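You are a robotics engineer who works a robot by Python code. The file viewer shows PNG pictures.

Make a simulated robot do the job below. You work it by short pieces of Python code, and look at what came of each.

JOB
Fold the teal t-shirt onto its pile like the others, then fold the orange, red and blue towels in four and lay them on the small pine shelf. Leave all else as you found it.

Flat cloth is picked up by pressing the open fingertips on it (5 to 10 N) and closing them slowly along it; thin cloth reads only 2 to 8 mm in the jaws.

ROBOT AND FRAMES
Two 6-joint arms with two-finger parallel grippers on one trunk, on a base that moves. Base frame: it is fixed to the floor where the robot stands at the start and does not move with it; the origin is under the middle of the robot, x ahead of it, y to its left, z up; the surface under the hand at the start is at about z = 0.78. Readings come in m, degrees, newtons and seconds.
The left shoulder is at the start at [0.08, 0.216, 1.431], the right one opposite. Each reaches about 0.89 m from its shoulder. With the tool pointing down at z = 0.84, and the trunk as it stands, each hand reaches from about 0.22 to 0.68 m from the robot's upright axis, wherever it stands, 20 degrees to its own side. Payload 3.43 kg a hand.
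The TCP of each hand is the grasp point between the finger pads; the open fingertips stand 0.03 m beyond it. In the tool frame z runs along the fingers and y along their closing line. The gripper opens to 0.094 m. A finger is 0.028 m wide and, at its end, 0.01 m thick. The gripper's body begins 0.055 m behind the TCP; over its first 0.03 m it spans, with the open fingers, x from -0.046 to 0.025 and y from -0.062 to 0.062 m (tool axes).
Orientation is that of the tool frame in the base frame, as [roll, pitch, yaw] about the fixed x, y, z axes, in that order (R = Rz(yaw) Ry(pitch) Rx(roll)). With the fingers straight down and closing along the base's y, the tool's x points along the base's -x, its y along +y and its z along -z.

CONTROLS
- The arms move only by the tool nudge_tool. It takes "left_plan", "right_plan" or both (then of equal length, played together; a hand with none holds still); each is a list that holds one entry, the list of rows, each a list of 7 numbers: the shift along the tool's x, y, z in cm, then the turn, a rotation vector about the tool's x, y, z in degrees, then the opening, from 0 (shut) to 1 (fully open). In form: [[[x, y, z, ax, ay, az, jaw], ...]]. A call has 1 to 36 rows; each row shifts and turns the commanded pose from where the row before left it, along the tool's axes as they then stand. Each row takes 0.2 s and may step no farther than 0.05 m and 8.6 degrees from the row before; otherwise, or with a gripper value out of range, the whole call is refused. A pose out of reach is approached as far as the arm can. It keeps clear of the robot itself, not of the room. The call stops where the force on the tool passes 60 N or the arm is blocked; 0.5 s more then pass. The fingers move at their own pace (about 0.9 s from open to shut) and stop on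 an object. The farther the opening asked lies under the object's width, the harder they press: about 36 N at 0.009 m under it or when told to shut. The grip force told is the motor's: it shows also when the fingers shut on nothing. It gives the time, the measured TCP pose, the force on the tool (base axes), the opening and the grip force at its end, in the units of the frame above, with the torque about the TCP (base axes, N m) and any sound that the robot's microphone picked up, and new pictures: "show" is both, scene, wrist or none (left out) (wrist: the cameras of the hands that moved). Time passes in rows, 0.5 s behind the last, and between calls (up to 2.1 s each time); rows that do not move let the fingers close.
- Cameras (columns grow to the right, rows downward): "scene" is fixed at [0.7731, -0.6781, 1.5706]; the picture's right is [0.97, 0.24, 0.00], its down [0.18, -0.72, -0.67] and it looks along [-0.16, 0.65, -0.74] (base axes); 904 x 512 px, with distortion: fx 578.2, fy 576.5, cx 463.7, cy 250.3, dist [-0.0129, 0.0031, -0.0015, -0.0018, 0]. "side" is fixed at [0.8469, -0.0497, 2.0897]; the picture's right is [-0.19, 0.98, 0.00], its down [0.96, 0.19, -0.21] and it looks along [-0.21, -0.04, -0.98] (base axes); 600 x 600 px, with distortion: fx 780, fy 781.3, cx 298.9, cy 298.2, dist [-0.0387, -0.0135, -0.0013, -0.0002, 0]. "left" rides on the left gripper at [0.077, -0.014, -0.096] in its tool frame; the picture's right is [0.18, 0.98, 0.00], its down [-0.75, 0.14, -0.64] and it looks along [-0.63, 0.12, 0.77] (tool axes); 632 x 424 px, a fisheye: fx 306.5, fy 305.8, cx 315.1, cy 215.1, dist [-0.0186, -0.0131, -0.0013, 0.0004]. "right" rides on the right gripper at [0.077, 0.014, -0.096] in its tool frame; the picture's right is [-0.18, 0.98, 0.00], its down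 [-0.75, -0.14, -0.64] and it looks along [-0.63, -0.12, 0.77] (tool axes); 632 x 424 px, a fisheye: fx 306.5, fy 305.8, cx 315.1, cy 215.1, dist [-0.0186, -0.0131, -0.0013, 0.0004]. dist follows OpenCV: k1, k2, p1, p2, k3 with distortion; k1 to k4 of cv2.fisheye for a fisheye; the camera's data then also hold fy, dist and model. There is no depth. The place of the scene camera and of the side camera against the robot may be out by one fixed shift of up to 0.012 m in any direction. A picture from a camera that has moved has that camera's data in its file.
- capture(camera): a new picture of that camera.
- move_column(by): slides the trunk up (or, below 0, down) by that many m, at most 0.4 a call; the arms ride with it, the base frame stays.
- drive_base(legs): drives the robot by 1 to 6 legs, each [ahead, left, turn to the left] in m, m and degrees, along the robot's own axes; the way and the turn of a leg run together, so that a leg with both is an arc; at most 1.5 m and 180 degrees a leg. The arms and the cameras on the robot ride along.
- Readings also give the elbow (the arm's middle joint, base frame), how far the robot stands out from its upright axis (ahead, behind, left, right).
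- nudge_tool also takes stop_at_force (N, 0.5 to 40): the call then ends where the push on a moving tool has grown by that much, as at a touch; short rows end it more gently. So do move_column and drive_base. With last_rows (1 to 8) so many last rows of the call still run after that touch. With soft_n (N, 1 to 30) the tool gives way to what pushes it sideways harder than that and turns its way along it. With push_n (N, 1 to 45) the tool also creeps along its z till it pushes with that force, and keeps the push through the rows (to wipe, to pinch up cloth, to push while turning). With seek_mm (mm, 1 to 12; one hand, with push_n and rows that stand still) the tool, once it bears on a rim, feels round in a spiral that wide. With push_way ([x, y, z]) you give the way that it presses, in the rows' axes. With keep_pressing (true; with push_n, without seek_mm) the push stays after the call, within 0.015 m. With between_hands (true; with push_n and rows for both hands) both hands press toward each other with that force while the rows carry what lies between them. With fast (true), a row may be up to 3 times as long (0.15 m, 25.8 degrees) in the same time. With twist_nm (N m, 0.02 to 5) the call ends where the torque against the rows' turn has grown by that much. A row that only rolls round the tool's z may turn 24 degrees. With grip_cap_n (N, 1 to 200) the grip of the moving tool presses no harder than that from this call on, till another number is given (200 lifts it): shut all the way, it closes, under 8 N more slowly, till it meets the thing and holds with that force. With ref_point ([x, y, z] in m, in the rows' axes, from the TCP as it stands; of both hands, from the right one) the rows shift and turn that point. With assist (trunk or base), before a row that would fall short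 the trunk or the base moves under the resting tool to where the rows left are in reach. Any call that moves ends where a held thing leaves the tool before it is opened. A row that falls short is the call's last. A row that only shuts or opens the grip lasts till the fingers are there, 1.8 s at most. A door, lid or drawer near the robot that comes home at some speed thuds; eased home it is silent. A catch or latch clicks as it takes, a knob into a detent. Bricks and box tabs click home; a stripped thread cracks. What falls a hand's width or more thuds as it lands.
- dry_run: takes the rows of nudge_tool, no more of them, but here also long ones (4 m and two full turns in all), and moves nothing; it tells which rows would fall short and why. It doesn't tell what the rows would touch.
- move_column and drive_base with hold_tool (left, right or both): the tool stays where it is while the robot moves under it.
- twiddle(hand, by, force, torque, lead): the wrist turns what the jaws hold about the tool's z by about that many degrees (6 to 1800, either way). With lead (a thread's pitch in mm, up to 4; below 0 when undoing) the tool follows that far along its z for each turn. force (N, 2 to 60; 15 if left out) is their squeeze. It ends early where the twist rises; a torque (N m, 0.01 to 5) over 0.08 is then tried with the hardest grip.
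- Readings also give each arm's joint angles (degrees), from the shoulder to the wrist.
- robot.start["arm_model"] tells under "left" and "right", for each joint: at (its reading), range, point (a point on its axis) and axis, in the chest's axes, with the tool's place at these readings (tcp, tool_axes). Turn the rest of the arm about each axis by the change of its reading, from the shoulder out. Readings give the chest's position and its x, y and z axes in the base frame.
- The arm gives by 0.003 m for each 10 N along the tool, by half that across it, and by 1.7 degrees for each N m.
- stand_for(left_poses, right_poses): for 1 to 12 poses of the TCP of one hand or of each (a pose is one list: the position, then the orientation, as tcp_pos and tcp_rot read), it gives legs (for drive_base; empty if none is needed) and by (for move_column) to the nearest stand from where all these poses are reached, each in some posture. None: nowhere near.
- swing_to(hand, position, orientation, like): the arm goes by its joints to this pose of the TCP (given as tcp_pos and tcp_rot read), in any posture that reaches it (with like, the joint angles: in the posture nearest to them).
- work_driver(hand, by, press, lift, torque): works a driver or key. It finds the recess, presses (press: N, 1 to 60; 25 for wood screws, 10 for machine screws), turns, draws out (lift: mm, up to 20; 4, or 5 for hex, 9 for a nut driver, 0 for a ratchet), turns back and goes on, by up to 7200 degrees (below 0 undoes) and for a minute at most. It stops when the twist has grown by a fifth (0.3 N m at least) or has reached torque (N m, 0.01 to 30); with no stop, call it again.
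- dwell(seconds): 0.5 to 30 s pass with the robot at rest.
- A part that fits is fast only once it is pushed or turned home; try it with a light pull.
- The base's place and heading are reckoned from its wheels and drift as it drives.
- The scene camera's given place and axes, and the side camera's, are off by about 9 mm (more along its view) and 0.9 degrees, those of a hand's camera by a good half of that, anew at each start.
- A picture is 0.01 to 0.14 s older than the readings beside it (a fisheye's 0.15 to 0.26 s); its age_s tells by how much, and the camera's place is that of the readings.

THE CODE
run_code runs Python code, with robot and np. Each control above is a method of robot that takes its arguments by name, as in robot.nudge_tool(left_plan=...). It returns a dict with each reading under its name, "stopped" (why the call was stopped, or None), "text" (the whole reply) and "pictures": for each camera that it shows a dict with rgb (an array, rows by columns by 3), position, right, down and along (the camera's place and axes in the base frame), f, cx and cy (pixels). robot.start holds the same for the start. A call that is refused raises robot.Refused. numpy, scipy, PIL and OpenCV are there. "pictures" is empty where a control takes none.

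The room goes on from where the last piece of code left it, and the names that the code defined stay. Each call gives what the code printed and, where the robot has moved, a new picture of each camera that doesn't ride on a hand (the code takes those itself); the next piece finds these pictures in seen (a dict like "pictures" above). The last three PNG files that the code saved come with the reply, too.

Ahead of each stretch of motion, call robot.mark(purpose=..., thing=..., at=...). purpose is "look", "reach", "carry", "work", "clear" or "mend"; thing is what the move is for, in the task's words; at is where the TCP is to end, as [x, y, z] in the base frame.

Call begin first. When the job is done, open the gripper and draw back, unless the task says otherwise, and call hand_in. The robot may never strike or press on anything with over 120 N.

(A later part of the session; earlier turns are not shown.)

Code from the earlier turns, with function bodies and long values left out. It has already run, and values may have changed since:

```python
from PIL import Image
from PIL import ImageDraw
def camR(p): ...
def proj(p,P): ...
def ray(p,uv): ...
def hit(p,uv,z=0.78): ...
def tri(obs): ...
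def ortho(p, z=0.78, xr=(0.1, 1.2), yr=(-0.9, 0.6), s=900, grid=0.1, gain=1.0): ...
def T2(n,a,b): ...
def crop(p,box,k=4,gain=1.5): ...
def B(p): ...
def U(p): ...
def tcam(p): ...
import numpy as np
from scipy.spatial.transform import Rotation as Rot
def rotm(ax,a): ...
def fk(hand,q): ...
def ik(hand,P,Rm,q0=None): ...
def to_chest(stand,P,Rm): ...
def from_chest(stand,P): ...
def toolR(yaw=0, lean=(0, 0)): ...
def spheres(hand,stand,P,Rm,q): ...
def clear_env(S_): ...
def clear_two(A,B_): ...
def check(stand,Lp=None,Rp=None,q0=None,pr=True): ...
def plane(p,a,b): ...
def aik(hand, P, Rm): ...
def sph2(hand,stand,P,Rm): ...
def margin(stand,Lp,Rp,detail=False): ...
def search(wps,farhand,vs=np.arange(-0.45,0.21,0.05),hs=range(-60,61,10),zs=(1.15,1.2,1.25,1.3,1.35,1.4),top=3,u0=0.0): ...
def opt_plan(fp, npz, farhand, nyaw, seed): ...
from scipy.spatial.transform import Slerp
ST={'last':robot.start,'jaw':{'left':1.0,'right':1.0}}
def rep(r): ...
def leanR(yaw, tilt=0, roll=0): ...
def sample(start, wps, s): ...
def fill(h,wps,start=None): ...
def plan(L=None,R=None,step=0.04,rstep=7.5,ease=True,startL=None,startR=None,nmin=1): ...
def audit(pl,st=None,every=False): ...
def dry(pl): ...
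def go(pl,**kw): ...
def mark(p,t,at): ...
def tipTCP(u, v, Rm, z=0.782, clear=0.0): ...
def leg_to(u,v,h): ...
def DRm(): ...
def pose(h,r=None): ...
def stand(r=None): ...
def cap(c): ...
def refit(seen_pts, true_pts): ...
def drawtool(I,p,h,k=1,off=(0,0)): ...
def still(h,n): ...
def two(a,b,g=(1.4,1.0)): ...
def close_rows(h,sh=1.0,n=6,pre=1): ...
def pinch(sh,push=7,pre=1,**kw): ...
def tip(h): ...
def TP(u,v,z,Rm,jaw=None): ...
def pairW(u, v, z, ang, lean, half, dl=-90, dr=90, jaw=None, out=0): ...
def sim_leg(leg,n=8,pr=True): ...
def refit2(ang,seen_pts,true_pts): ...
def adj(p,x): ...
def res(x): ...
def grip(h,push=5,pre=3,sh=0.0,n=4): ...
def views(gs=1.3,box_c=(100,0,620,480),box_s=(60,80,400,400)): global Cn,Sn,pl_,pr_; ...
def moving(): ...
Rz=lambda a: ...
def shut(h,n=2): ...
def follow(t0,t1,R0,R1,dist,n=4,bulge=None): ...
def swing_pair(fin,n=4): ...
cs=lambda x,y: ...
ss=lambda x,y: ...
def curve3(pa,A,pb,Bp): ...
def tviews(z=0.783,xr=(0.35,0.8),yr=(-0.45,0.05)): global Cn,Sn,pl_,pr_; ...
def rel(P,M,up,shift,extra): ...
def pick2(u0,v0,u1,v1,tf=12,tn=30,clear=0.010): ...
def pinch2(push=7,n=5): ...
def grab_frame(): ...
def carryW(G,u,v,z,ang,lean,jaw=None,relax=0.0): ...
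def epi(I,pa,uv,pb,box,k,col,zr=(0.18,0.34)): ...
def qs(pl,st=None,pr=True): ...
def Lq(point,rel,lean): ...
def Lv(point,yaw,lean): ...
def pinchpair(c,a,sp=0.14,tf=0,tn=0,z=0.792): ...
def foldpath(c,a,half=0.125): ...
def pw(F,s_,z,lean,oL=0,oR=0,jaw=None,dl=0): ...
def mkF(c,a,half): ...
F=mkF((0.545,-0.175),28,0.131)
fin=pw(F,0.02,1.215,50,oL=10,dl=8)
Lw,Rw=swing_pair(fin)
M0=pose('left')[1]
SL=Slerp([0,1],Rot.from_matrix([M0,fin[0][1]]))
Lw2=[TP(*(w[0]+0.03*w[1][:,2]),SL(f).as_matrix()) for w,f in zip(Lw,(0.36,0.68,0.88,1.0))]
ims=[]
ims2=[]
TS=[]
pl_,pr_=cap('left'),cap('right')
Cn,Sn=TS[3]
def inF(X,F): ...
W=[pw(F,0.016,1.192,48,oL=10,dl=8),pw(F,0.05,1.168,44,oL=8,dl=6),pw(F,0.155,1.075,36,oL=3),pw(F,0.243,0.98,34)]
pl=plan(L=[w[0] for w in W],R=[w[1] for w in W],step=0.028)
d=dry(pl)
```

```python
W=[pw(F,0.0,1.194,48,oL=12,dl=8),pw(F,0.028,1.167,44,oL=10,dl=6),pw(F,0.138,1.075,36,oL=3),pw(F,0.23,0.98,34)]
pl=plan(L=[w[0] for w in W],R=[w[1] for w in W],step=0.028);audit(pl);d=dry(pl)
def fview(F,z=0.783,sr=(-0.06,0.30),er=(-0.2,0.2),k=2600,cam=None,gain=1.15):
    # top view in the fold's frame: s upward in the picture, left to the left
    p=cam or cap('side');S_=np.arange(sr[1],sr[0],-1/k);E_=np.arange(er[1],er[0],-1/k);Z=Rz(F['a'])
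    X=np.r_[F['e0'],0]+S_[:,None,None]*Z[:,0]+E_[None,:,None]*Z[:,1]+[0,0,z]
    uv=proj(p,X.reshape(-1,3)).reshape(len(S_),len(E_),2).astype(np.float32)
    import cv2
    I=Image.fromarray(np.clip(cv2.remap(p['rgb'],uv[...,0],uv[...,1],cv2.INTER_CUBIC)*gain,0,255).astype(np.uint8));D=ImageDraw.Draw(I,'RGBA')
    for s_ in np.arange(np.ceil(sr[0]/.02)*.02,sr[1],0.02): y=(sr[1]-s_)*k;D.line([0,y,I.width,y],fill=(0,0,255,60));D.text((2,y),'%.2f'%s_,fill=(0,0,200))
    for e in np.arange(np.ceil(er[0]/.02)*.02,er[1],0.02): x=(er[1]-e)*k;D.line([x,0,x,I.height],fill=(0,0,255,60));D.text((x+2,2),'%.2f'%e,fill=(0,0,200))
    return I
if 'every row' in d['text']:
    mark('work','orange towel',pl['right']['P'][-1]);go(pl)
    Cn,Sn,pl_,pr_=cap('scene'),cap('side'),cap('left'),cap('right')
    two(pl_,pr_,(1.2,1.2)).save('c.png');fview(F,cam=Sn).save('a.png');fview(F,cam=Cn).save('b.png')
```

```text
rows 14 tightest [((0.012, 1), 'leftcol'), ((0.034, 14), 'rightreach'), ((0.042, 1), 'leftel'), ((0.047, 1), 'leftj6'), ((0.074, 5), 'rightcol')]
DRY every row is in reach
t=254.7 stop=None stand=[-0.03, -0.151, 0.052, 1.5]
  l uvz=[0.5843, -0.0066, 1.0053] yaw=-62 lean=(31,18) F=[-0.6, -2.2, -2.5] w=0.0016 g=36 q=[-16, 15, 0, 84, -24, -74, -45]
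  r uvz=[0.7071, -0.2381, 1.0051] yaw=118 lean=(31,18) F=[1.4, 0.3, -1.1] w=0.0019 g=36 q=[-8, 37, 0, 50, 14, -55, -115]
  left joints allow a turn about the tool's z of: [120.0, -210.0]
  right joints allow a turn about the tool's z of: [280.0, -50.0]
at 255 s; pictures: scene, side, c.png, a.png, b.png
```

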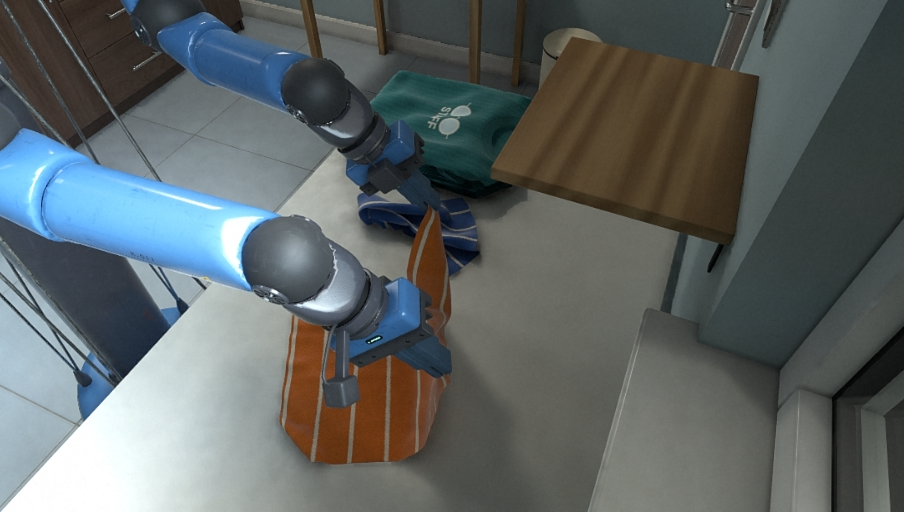

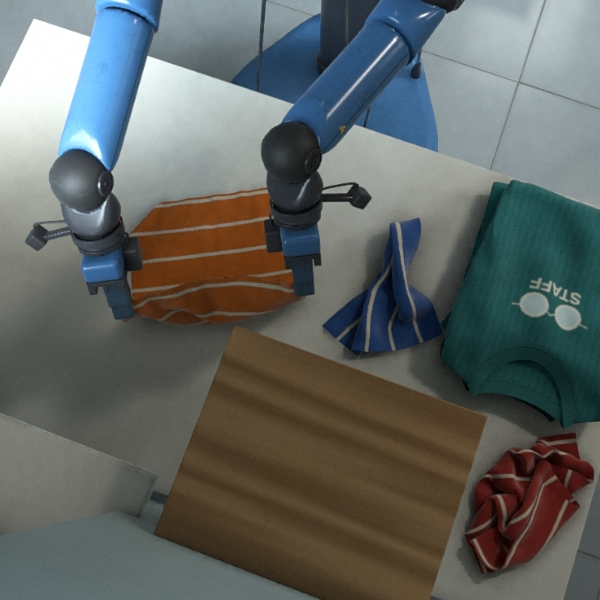

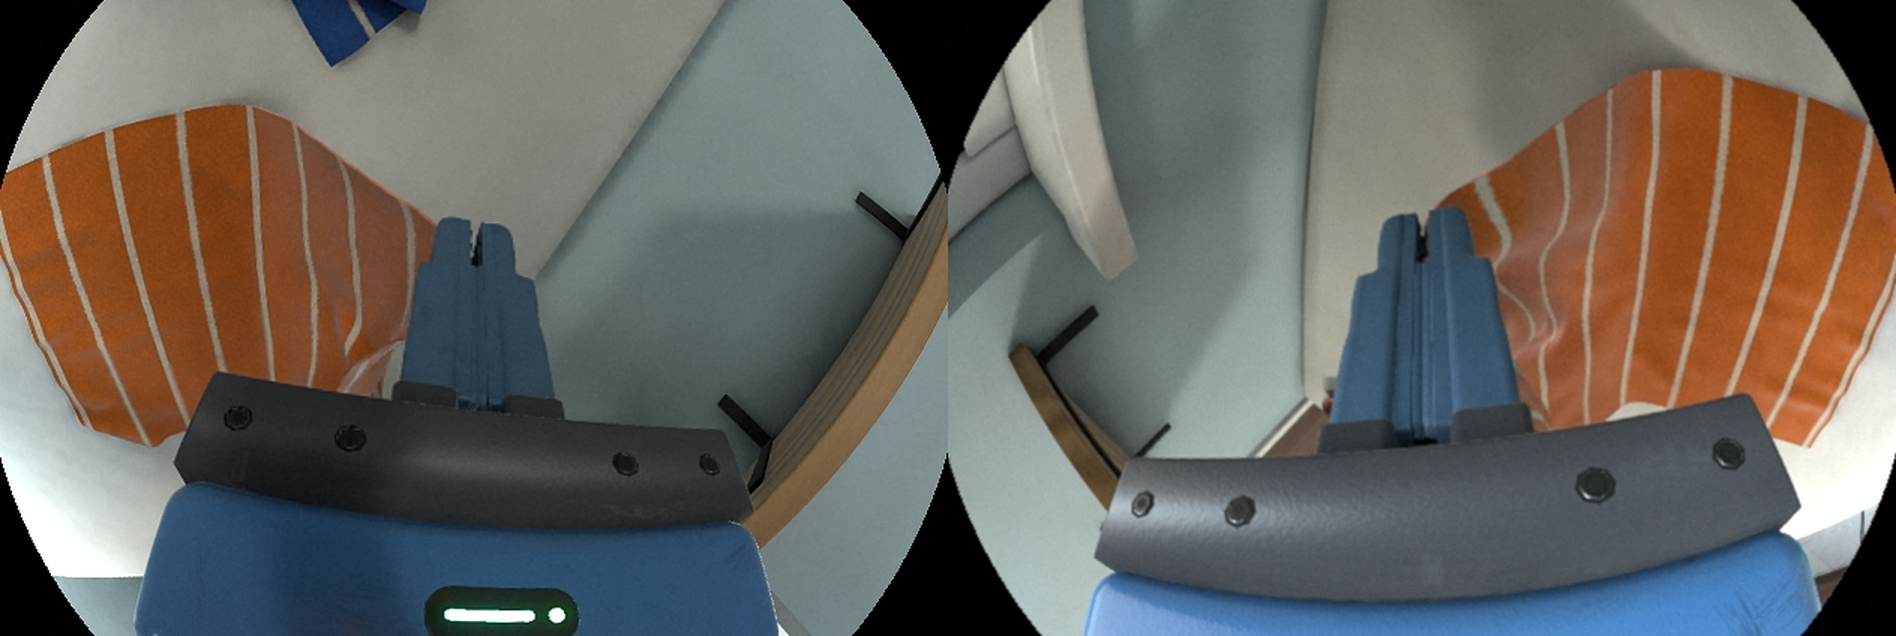

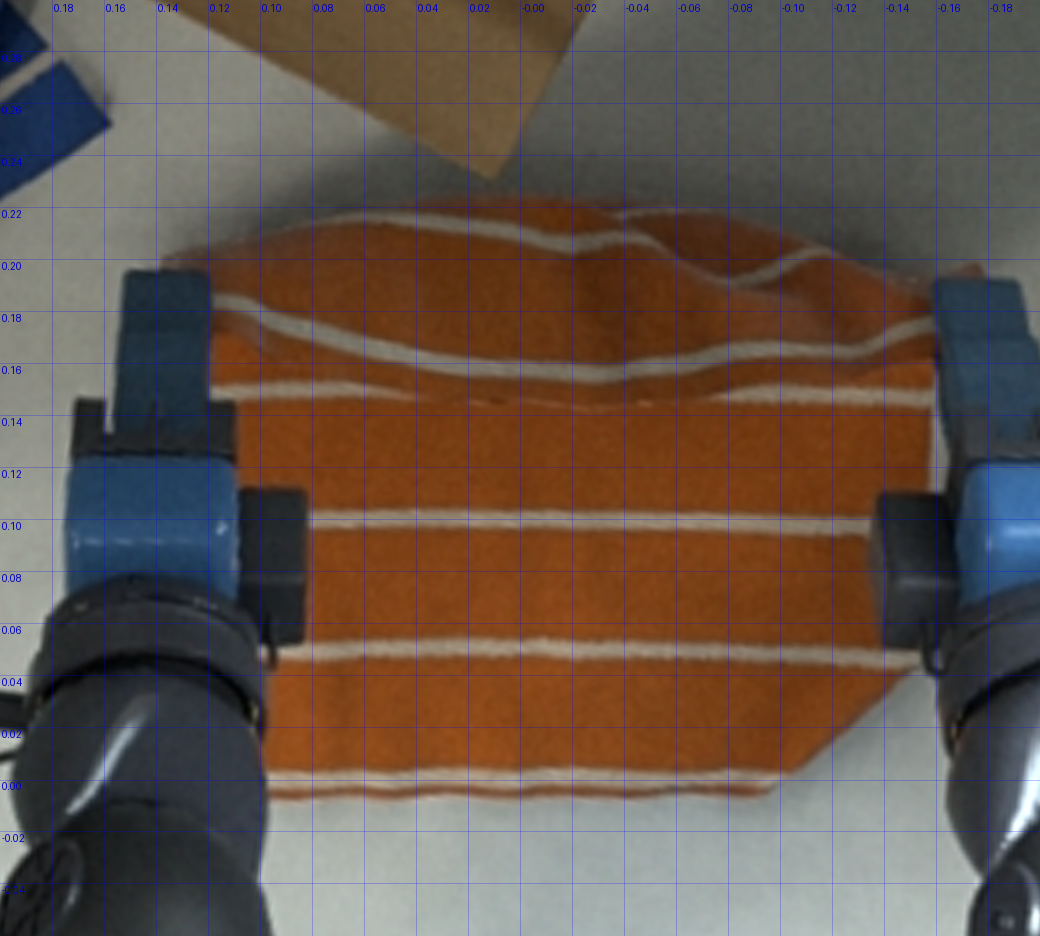

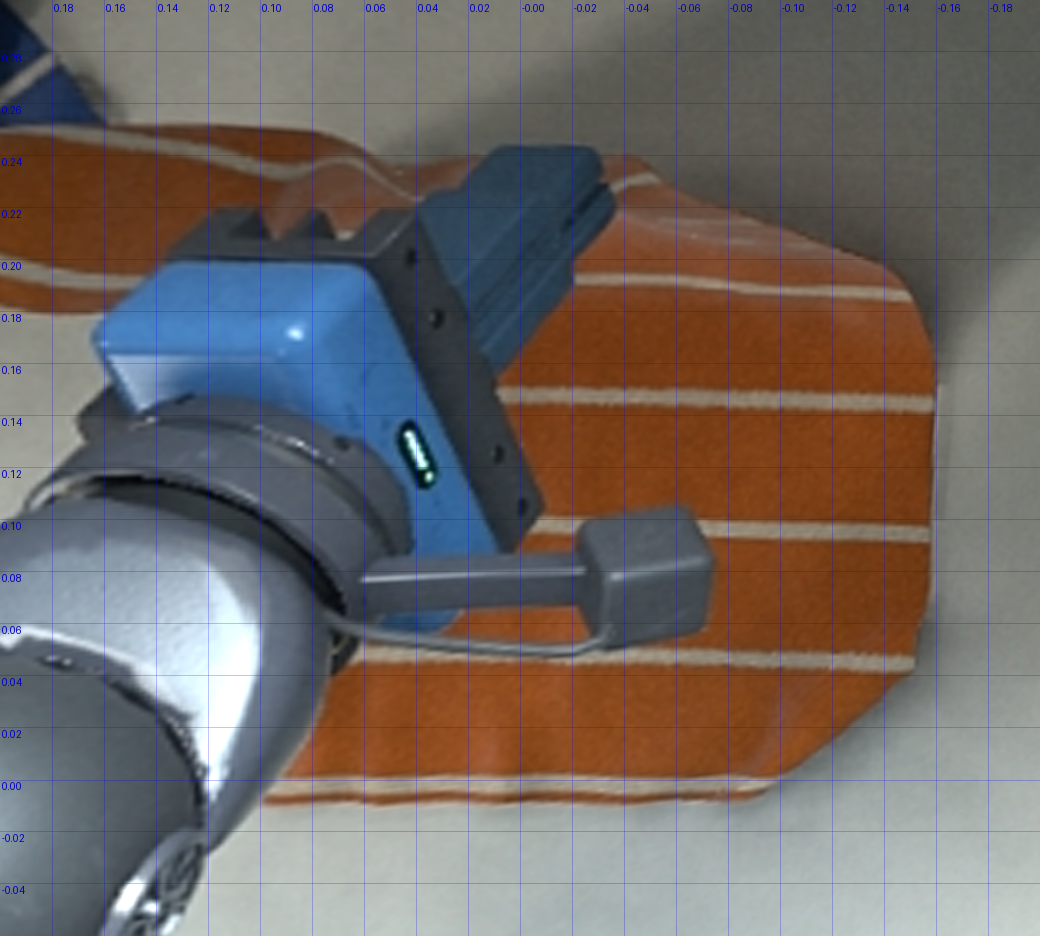

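```python
W=[pw(F,0.15,1.07,38,oL=3),pw(F,0.082,1.138,44,oL=7,dl=4),pw(F,0.10,1.142,44,oL=7,dl=3),pw(F,0.135,1.138,42,oL=6,dl=2)]
pl=plan(L=[w[0] for w in W],R=[w[1] for w in W],step=0.028);audit(pl);d=dry(pl)
if 'every row' in d['text']:
    mark('mend','orange towel',pl['right']['P'][-1]);go(pl)
    Cn,Sn,pl_,pr_=cap('scene'),cap('side'),cap('left'),cap('right')
    two(pl_,pr_,(1.2,1.2)).save('c.png');crop(Cn,(220,250,460,500),4,1.1).save('b.png')
```

```text
rows 12 tightest [((0.033, 0), 'rightreach'), ((0.038, 9), 'leftcol'), ((0.073, 9), 'rightcol'), ((0.079, 8), 'leftj6'), ((0.092, 0), 'leftshelf')]
DRY every row is in reach
t=258.9 stop=None stand=[-0.031, -0.151, 0.052, 1.5]
  l uvz=[0.4964, -0.0497, 1.1598] yaw=-59 lean=(42,19) F=[-1.3, -1.2, -2.4] w=0.0016 g=36 q=[-28, 7, 0, 120, -31, -94, -46]
  r uvz=[0.6186, -0.283, 1.1608] yaw=118 lean=(38,23) F=[0.9, 1.4, -2.6] w=0.0019 g=36 q=[-2, 20, 0, 102, 17, -84, -111]
  left joints allow a turn about the tool's z of: [120.0, -210.0]
  right joints allow a turn about the tool's z of: [280.0, -60.0]
at 259 s; pictures: scene, side, c.png, b.png
```

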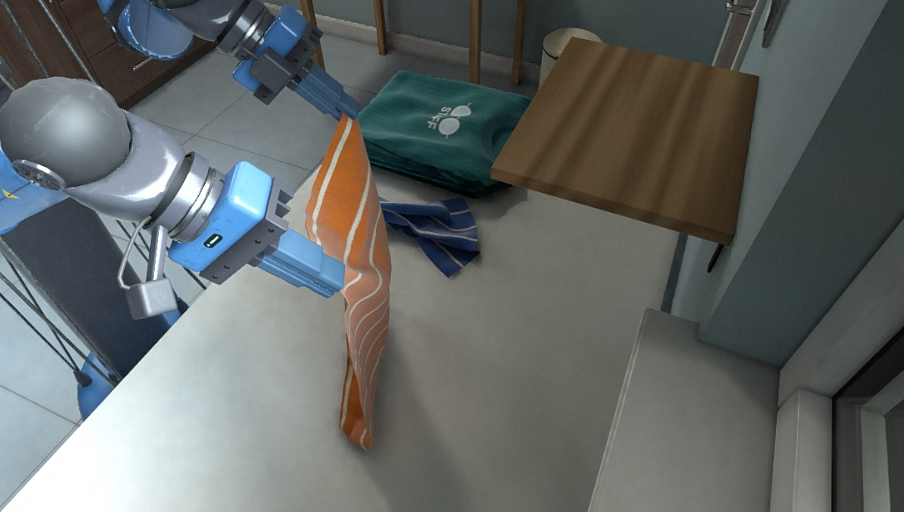

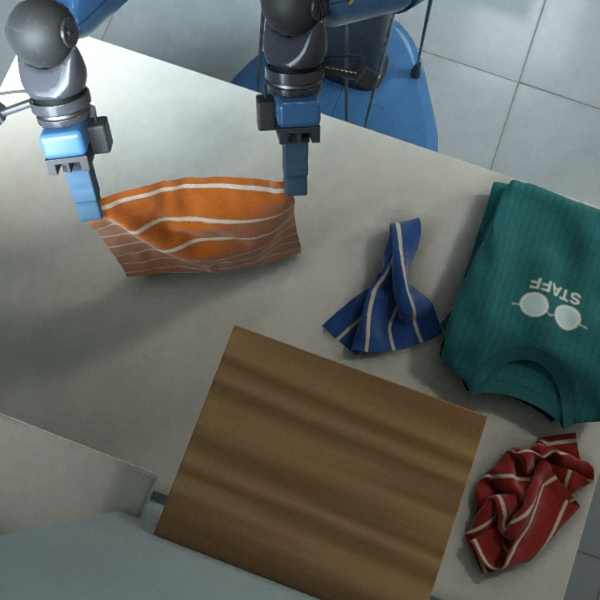

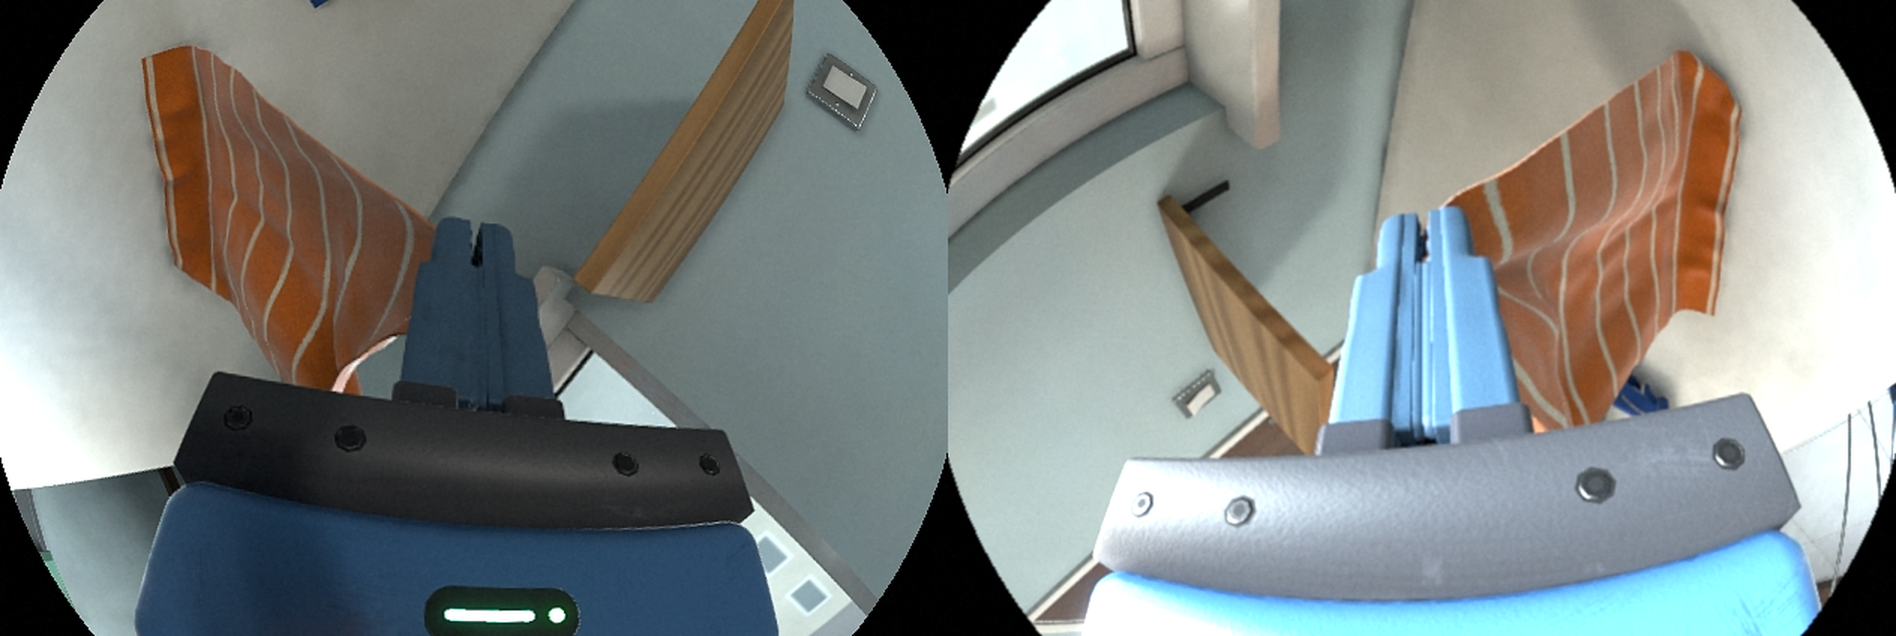

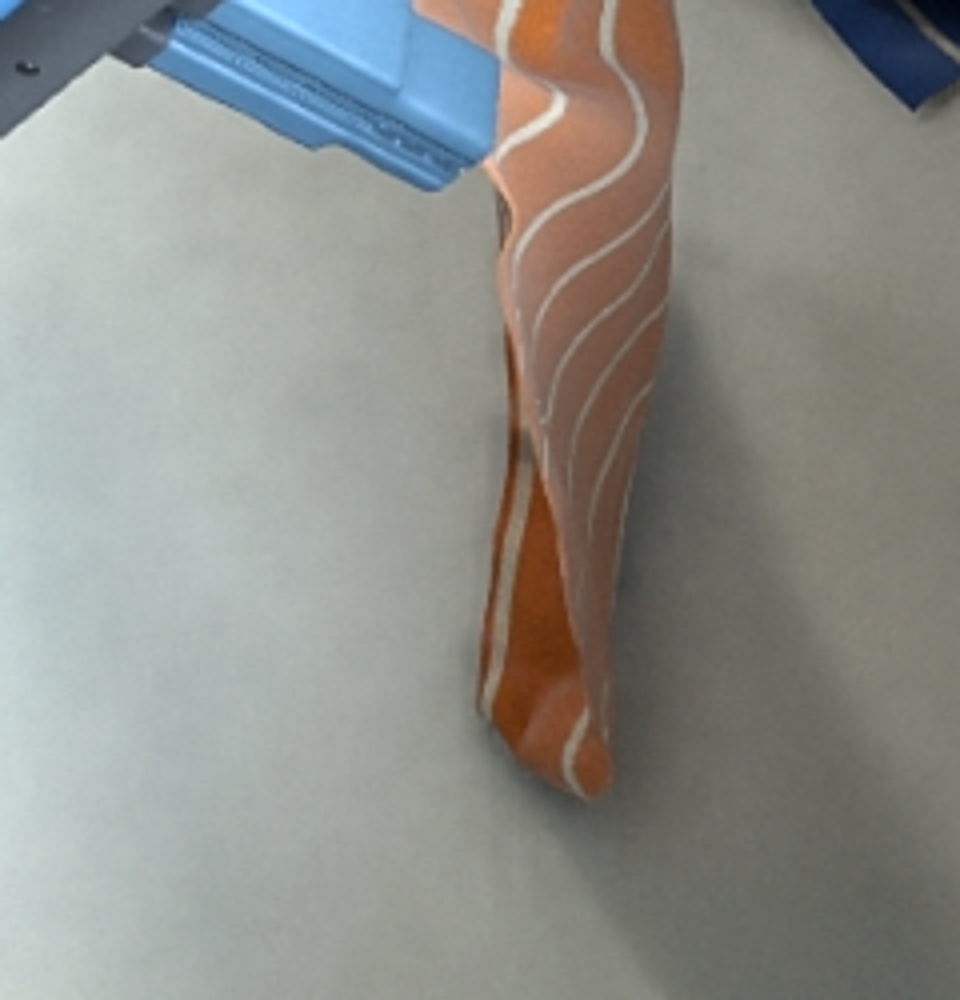

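```python
F['half']=0.136;W=[pw(F,0.09,1.185,47,oL=8,dl=6)];F['half']=0.1405;W+=[pw(F,0.04,1.208,49,oL=10,dl=8),pw(F,0.02,1.205,49,oL=10,dl=8)]
pl=plan(L=[w[0] for w in W],R=[w[1] for w in W],step=0.018);audit(pl);d=dry(pl)
if 'every row' in d['text']:
    mark('mend','orange towel',pl['right']['P'][-1]);go(pl)
    Cn,Sn,pl_,pr_=cap('scene'),cap('side'),cap('left'),cap('right')
    two(pl_,pr_,(1.2,1.2)).save('c.png');crop(Cn,(150,200,390,480),4,1.1).save('b.png');crop(Sn,(30,30,330,260),4,1.1).save('a.png')
```

```text
rows 10 tightest [((0.019, 10), 'leftcol'), ((0.039, 9), 'leftel'), ((0.053, 10), 'leftj6'), ((0.081, 2), 'rightcol')]
DRY every row is in reach
t=263.1 stop=None stand=[-0.03, -0.151, 0.057, 1.5]
  l uvz=[0.3836, -0.0966, 1.222] yaw=-53 lean=(56,26) F=[-1.3, -0.9, -1.9] w=0.0016 g=36 q=[-52, -2, 0, 137, -54, -100, -37]
  r uvz=[0.5206, -0.3468, 1.2241] yaw=118 lean=(45,28) F=[1.1, 1.2, -2.8] w=0.0019 g=36 q=[9, 10, 0, 128, 27, -94, -114]
  left joints allow a turn about the tool's z of: [130.0, -200.0]
  right joints allow a turn about the tool's z of: [280.0, -50.0]
at 263 s; pictures: scene, side, c.png, b.png, a.png
```

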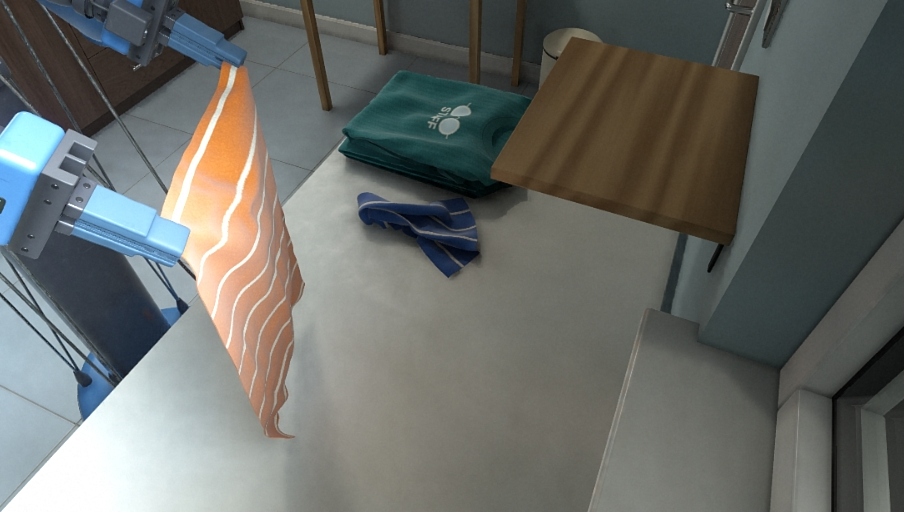

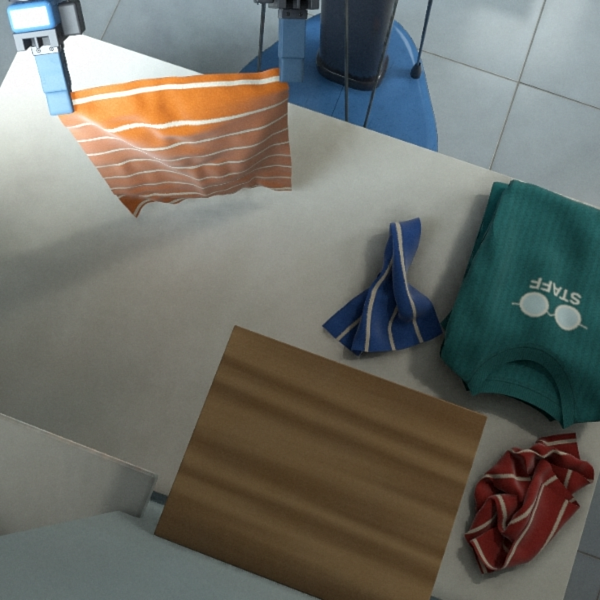

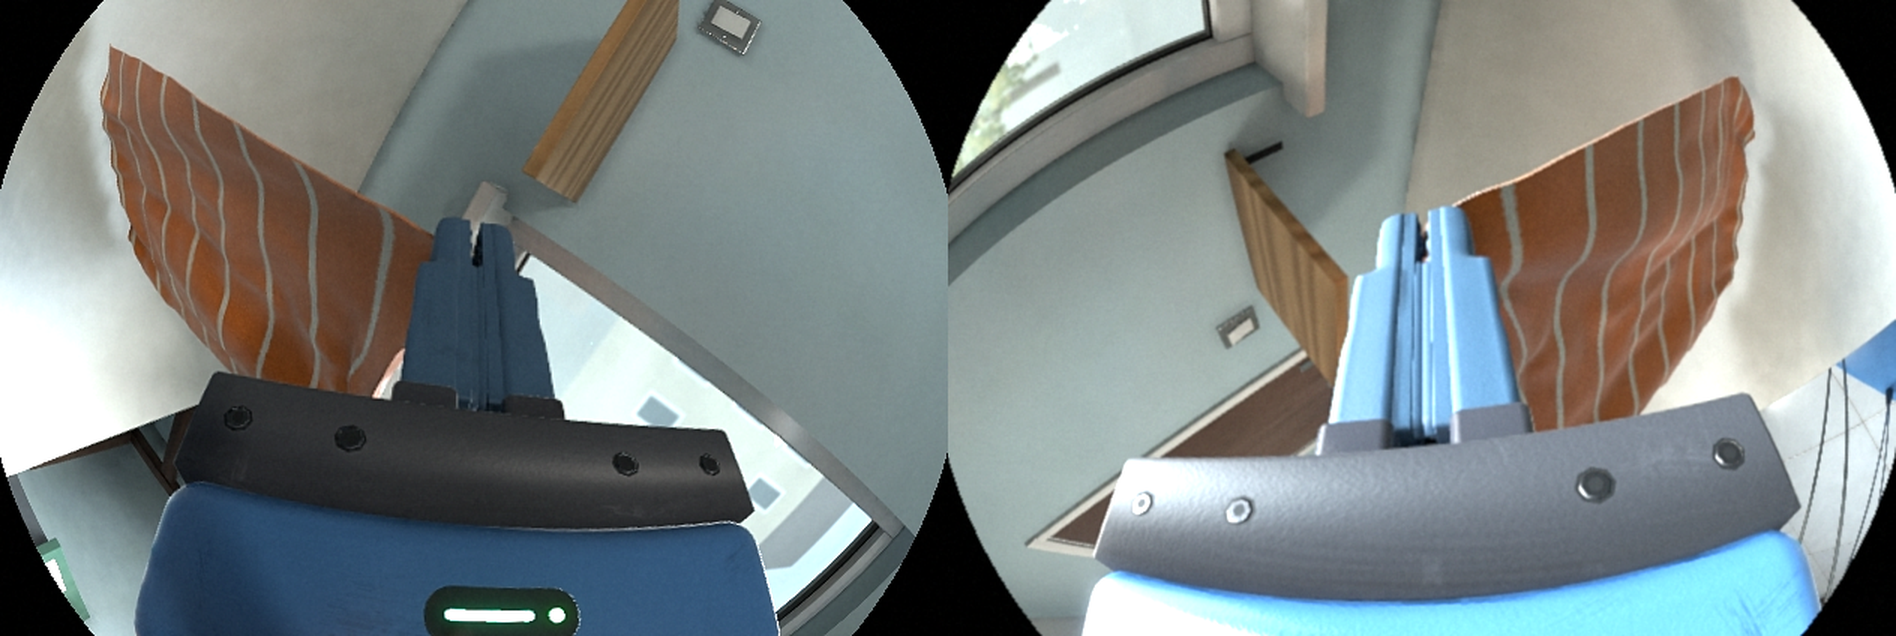

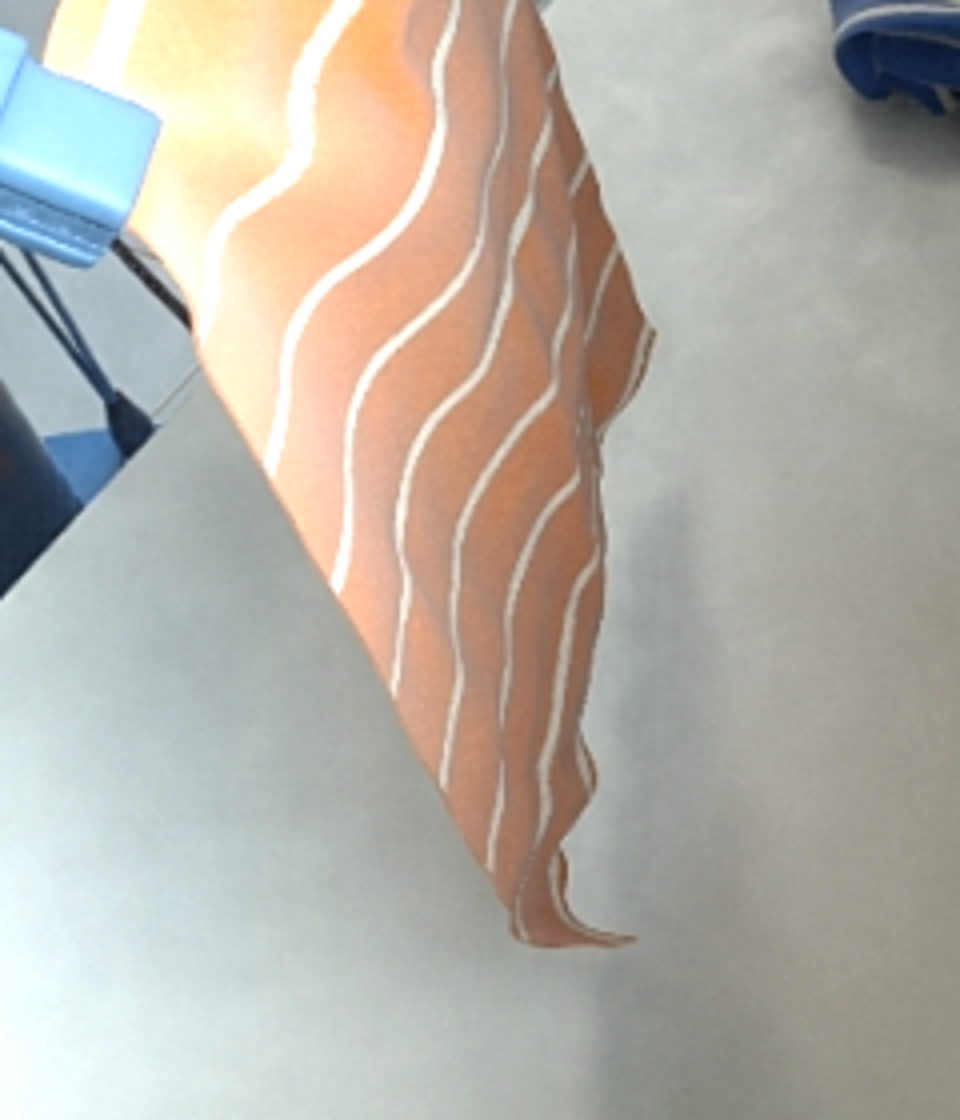

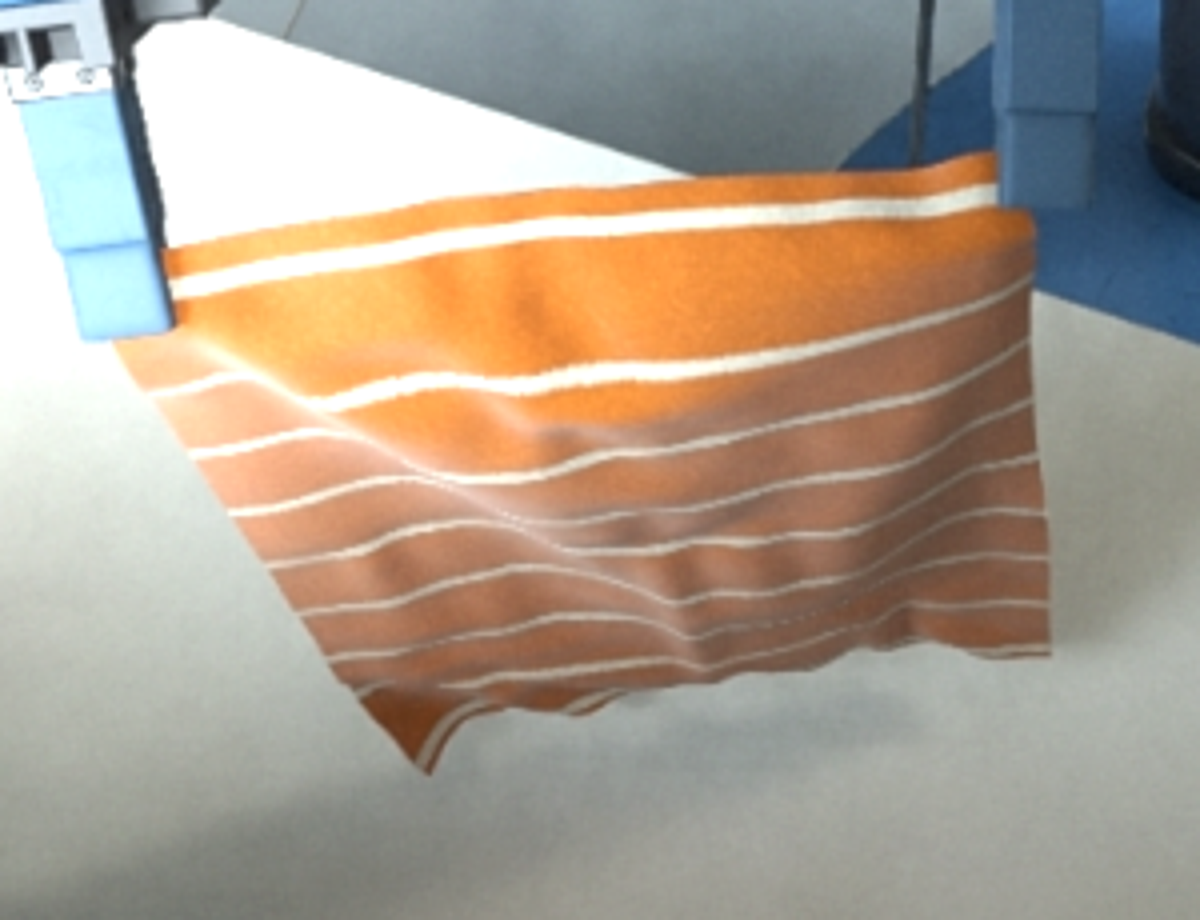

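```python
def chain(path,kink=38,kl=0.04,mu=0.3,lb=0.025,L=0.392,N=28,drag=0.3,tau=0.07,snap=()):
    ds=L/N;g=9.81;Bq=g*lb**3;dt=2e-4;ks=2.5e5*ds
    rest=np.zeros(N-1);j=N-1-int(round(kl/ds));rest[j-1:j+1]=np.radians(kink)/2
    p=np.array(path,float);x=np.c_[np.full(N+1,p[0,0]),p[0,1]-0.78-ds*np.arange(N+1)];v=np.zeros_like(x);top=x[0].copy();T=0.2*(len(p)-1);out=[]
    for i in range(int((T+1.6)/dt)):
        t=i*dt-0.8;aim=np.array([np.interp(t,0.2*np.arange(len(p)),p[:,k]) for k in(0,1)])-[0,0.78];top+=(aim-top)*dt/tau
        e=np.diff(x,axis=0);l=np.hypot(*e.T);u=e/l[:,None];n=np.c_[-u[:,1],u[:,0]];de=np.diff(v,axis=0)
        f=(ks/ds*(l-ds)*0.12+3*(de*u).sum(1))[:,None]*u
        th=np.arctan2(u[:-1,0]*u[1:,1]-u[:-1,1]*u[1:,0],(u[:-1]*u[1:]).sum(1));om=(de*n).sum(1)/l
        m=np.r_[0,Bq/ds*((th-rest)+0.01*np.diff(om)),0];f+=((m[:-1]-m[1:])/l)[:,None]*n
        a=np.zeros_like(x);a[:-1]+=f;a[1:]-=f;a=a/ds-[0,g]-(drag+(6 if t<-0.1 else 0))*v
        v+=a*dt;c=(x[:,1]+v[:,1]*dt<0.001);dv=np.where(c,(0.001-x[:,1])/dt-v[:,1],0);v[:,1]+=dv;v[:,0]-=np.clip(v[:,0],-mu*dv,mu*dv)
        x+=v*dt;x[0]=top;v[0]=(aim-top)/tau
        if t>0 and i%500==0: out.append(x.copy())
    return x,out
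slow=[(0.02,1.215),(0.005,1.2),(0.003,1.185),(0.025,1.168)]+[(0.025+0.0205*i,1.168-0.0188*i) for i in range(1,11)]
fastp=[(0.02,1.205),(0.008,1.20),(-0.004,1.193),(0.055,1.178),(0.135,1.135),(0.195,1.07),(0.228,1.01),(0.238,0.985),(0.24,0.98)]
I=Image.new('RGB',(1500,700),'white');D=ImageDraw.Draw(I)
for k,pth in enumerate((slow,fastp)):
    x,out=chain(pth);print(k,'end',x[-1].round(3),'min s',x[:,0].min().round(3),'tucked',x[-1,0]>x[-3,0])
    for o in out+[x]: D.line([(150+750*k+1500*a,680-1500*b) for a,b in o],fill=(200,0,0) if o is x else (0,0,200))
I.save('a.png')
```

```text
0 end [0.002 0.001] min s 0.002 tucked False
1 end [0.108 0.001] min s 0.108 tucked False
at 263 s; pictures: a.png
```

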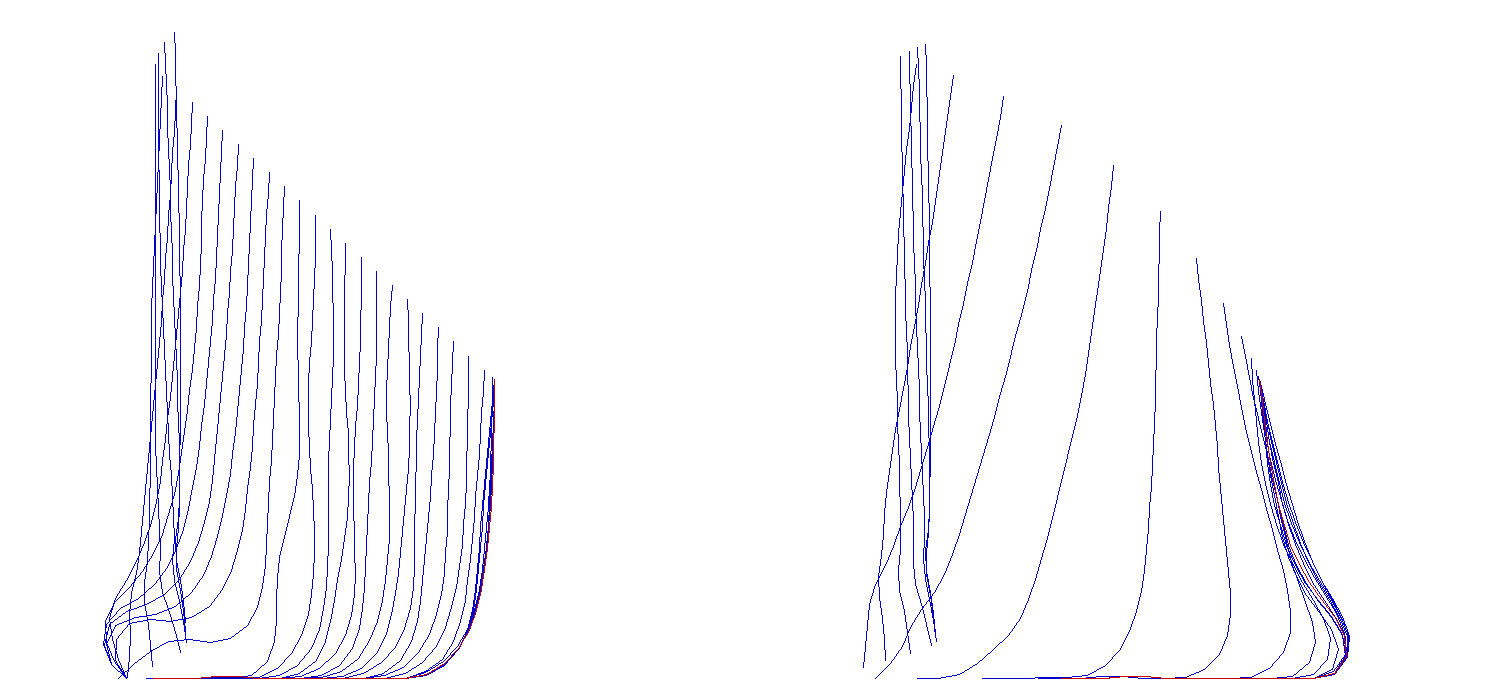

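```python
import time;t0=time.time()
C={'slow':slow,
'A':[(0.02,1.205),(0.008,1.20),(-0.004,1.19),(0.035,1.172),(0.085,1.125),(0.125,1.08),(0.16,1.045),(0.19,1.015),(0.215,0.992),(0.228,0.98)],
'B':[(0.02,1.205),(0.005,1.20),(-0.006,1.19),(0.05,1.17),(0.10,1.11),(0.135,1.065),(0.165,1.035),(0.195,1.01),(0.218,0.99),(0.228,0.98)],
'C':[(0.02,1.205),(0.0,1.20),(-0.006,1.188),(0.04,1.165),(0.075,1.13),(0.11,1.095),(0.145,1.06),(0.18,1.025),(0.21,0.995),(0.228,0.98)],
'D':[(0.02,1.205),(0.0,1.20),(-0.006,1.19),(0.065,1.165),(0.105,1.10),(0.135,1.065),(0.165,1.035),(0.195,1.01),(0.218,0.99),(0.228,0.98)]}
I=Image.new('RGB',(1900,1150),'white');D=ImageDraw.Draw(I)
for r_,kw in enumerate((dict(kink=50,lb=0.017,mu=0.3),dict(kink=65,lb=0.02,mu=0.45,kl=0.03))):
  for k,(n,pth) in enumerate(C.items()):
    x,out=chain(pth,**kw);print(kw,n,'end',x[-1].round(3),'tucked',x[-1,0]>x[-3,0]-0.01)
    for o in out+[x]: D.line([(70+380*k+1150*a,560+570*r_-1150*b) for a,b in o],fill=(200,0,0) if o is x else (0,0,200))
I.save('a.png');print(time.time()-t0)
```

```text
{'kink': 50, 'lb': 0.017, 'mu': 0.3} slow end [0.005 0.001] tucked False
{'kink': 50, 'lb': 0.017, 'mu': 0.3} A end [0.014 0.001] tucked False
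{'kink': 50, 'lb': 0.017, 'mu': 0.3} B end [0.021 0.001] tucked False
{'kink': 50, 'lb': 0.017, 'mu': 0.3} C end [0.025 0.001] tucked False
{'kink': 50, 'lb': 0.017, 'mu': 0.3} D end [0.029 0.001] tucked False
{'kink': 65, 'lb': 0.02, 'mu': 0.45, 'kl': 0.03} slow end [-0.     0.001] tucked False
{'kink': 65, 'lb': 0.02, 'mu': 0.45, 'kl': 0.03} A end [0.003 0.001] tucked False
{'kink': 65, 'lb': 0.02, 'mu': 0.45, 'kl': 0.03} B end [0.009 0.001] tucked False
{'kink': 65, 'lb': 0.02, 'mu': 0.45, 'kl': 0.03} C end [0.008 0.001] tucked False
{'kink': 65, 'lb': 0.02, 'mu': 0.45, 'kl': 0.03} D end [0.012 0.001] tucked False
23.306398630142212
at 263 s; pictures: a.png
```

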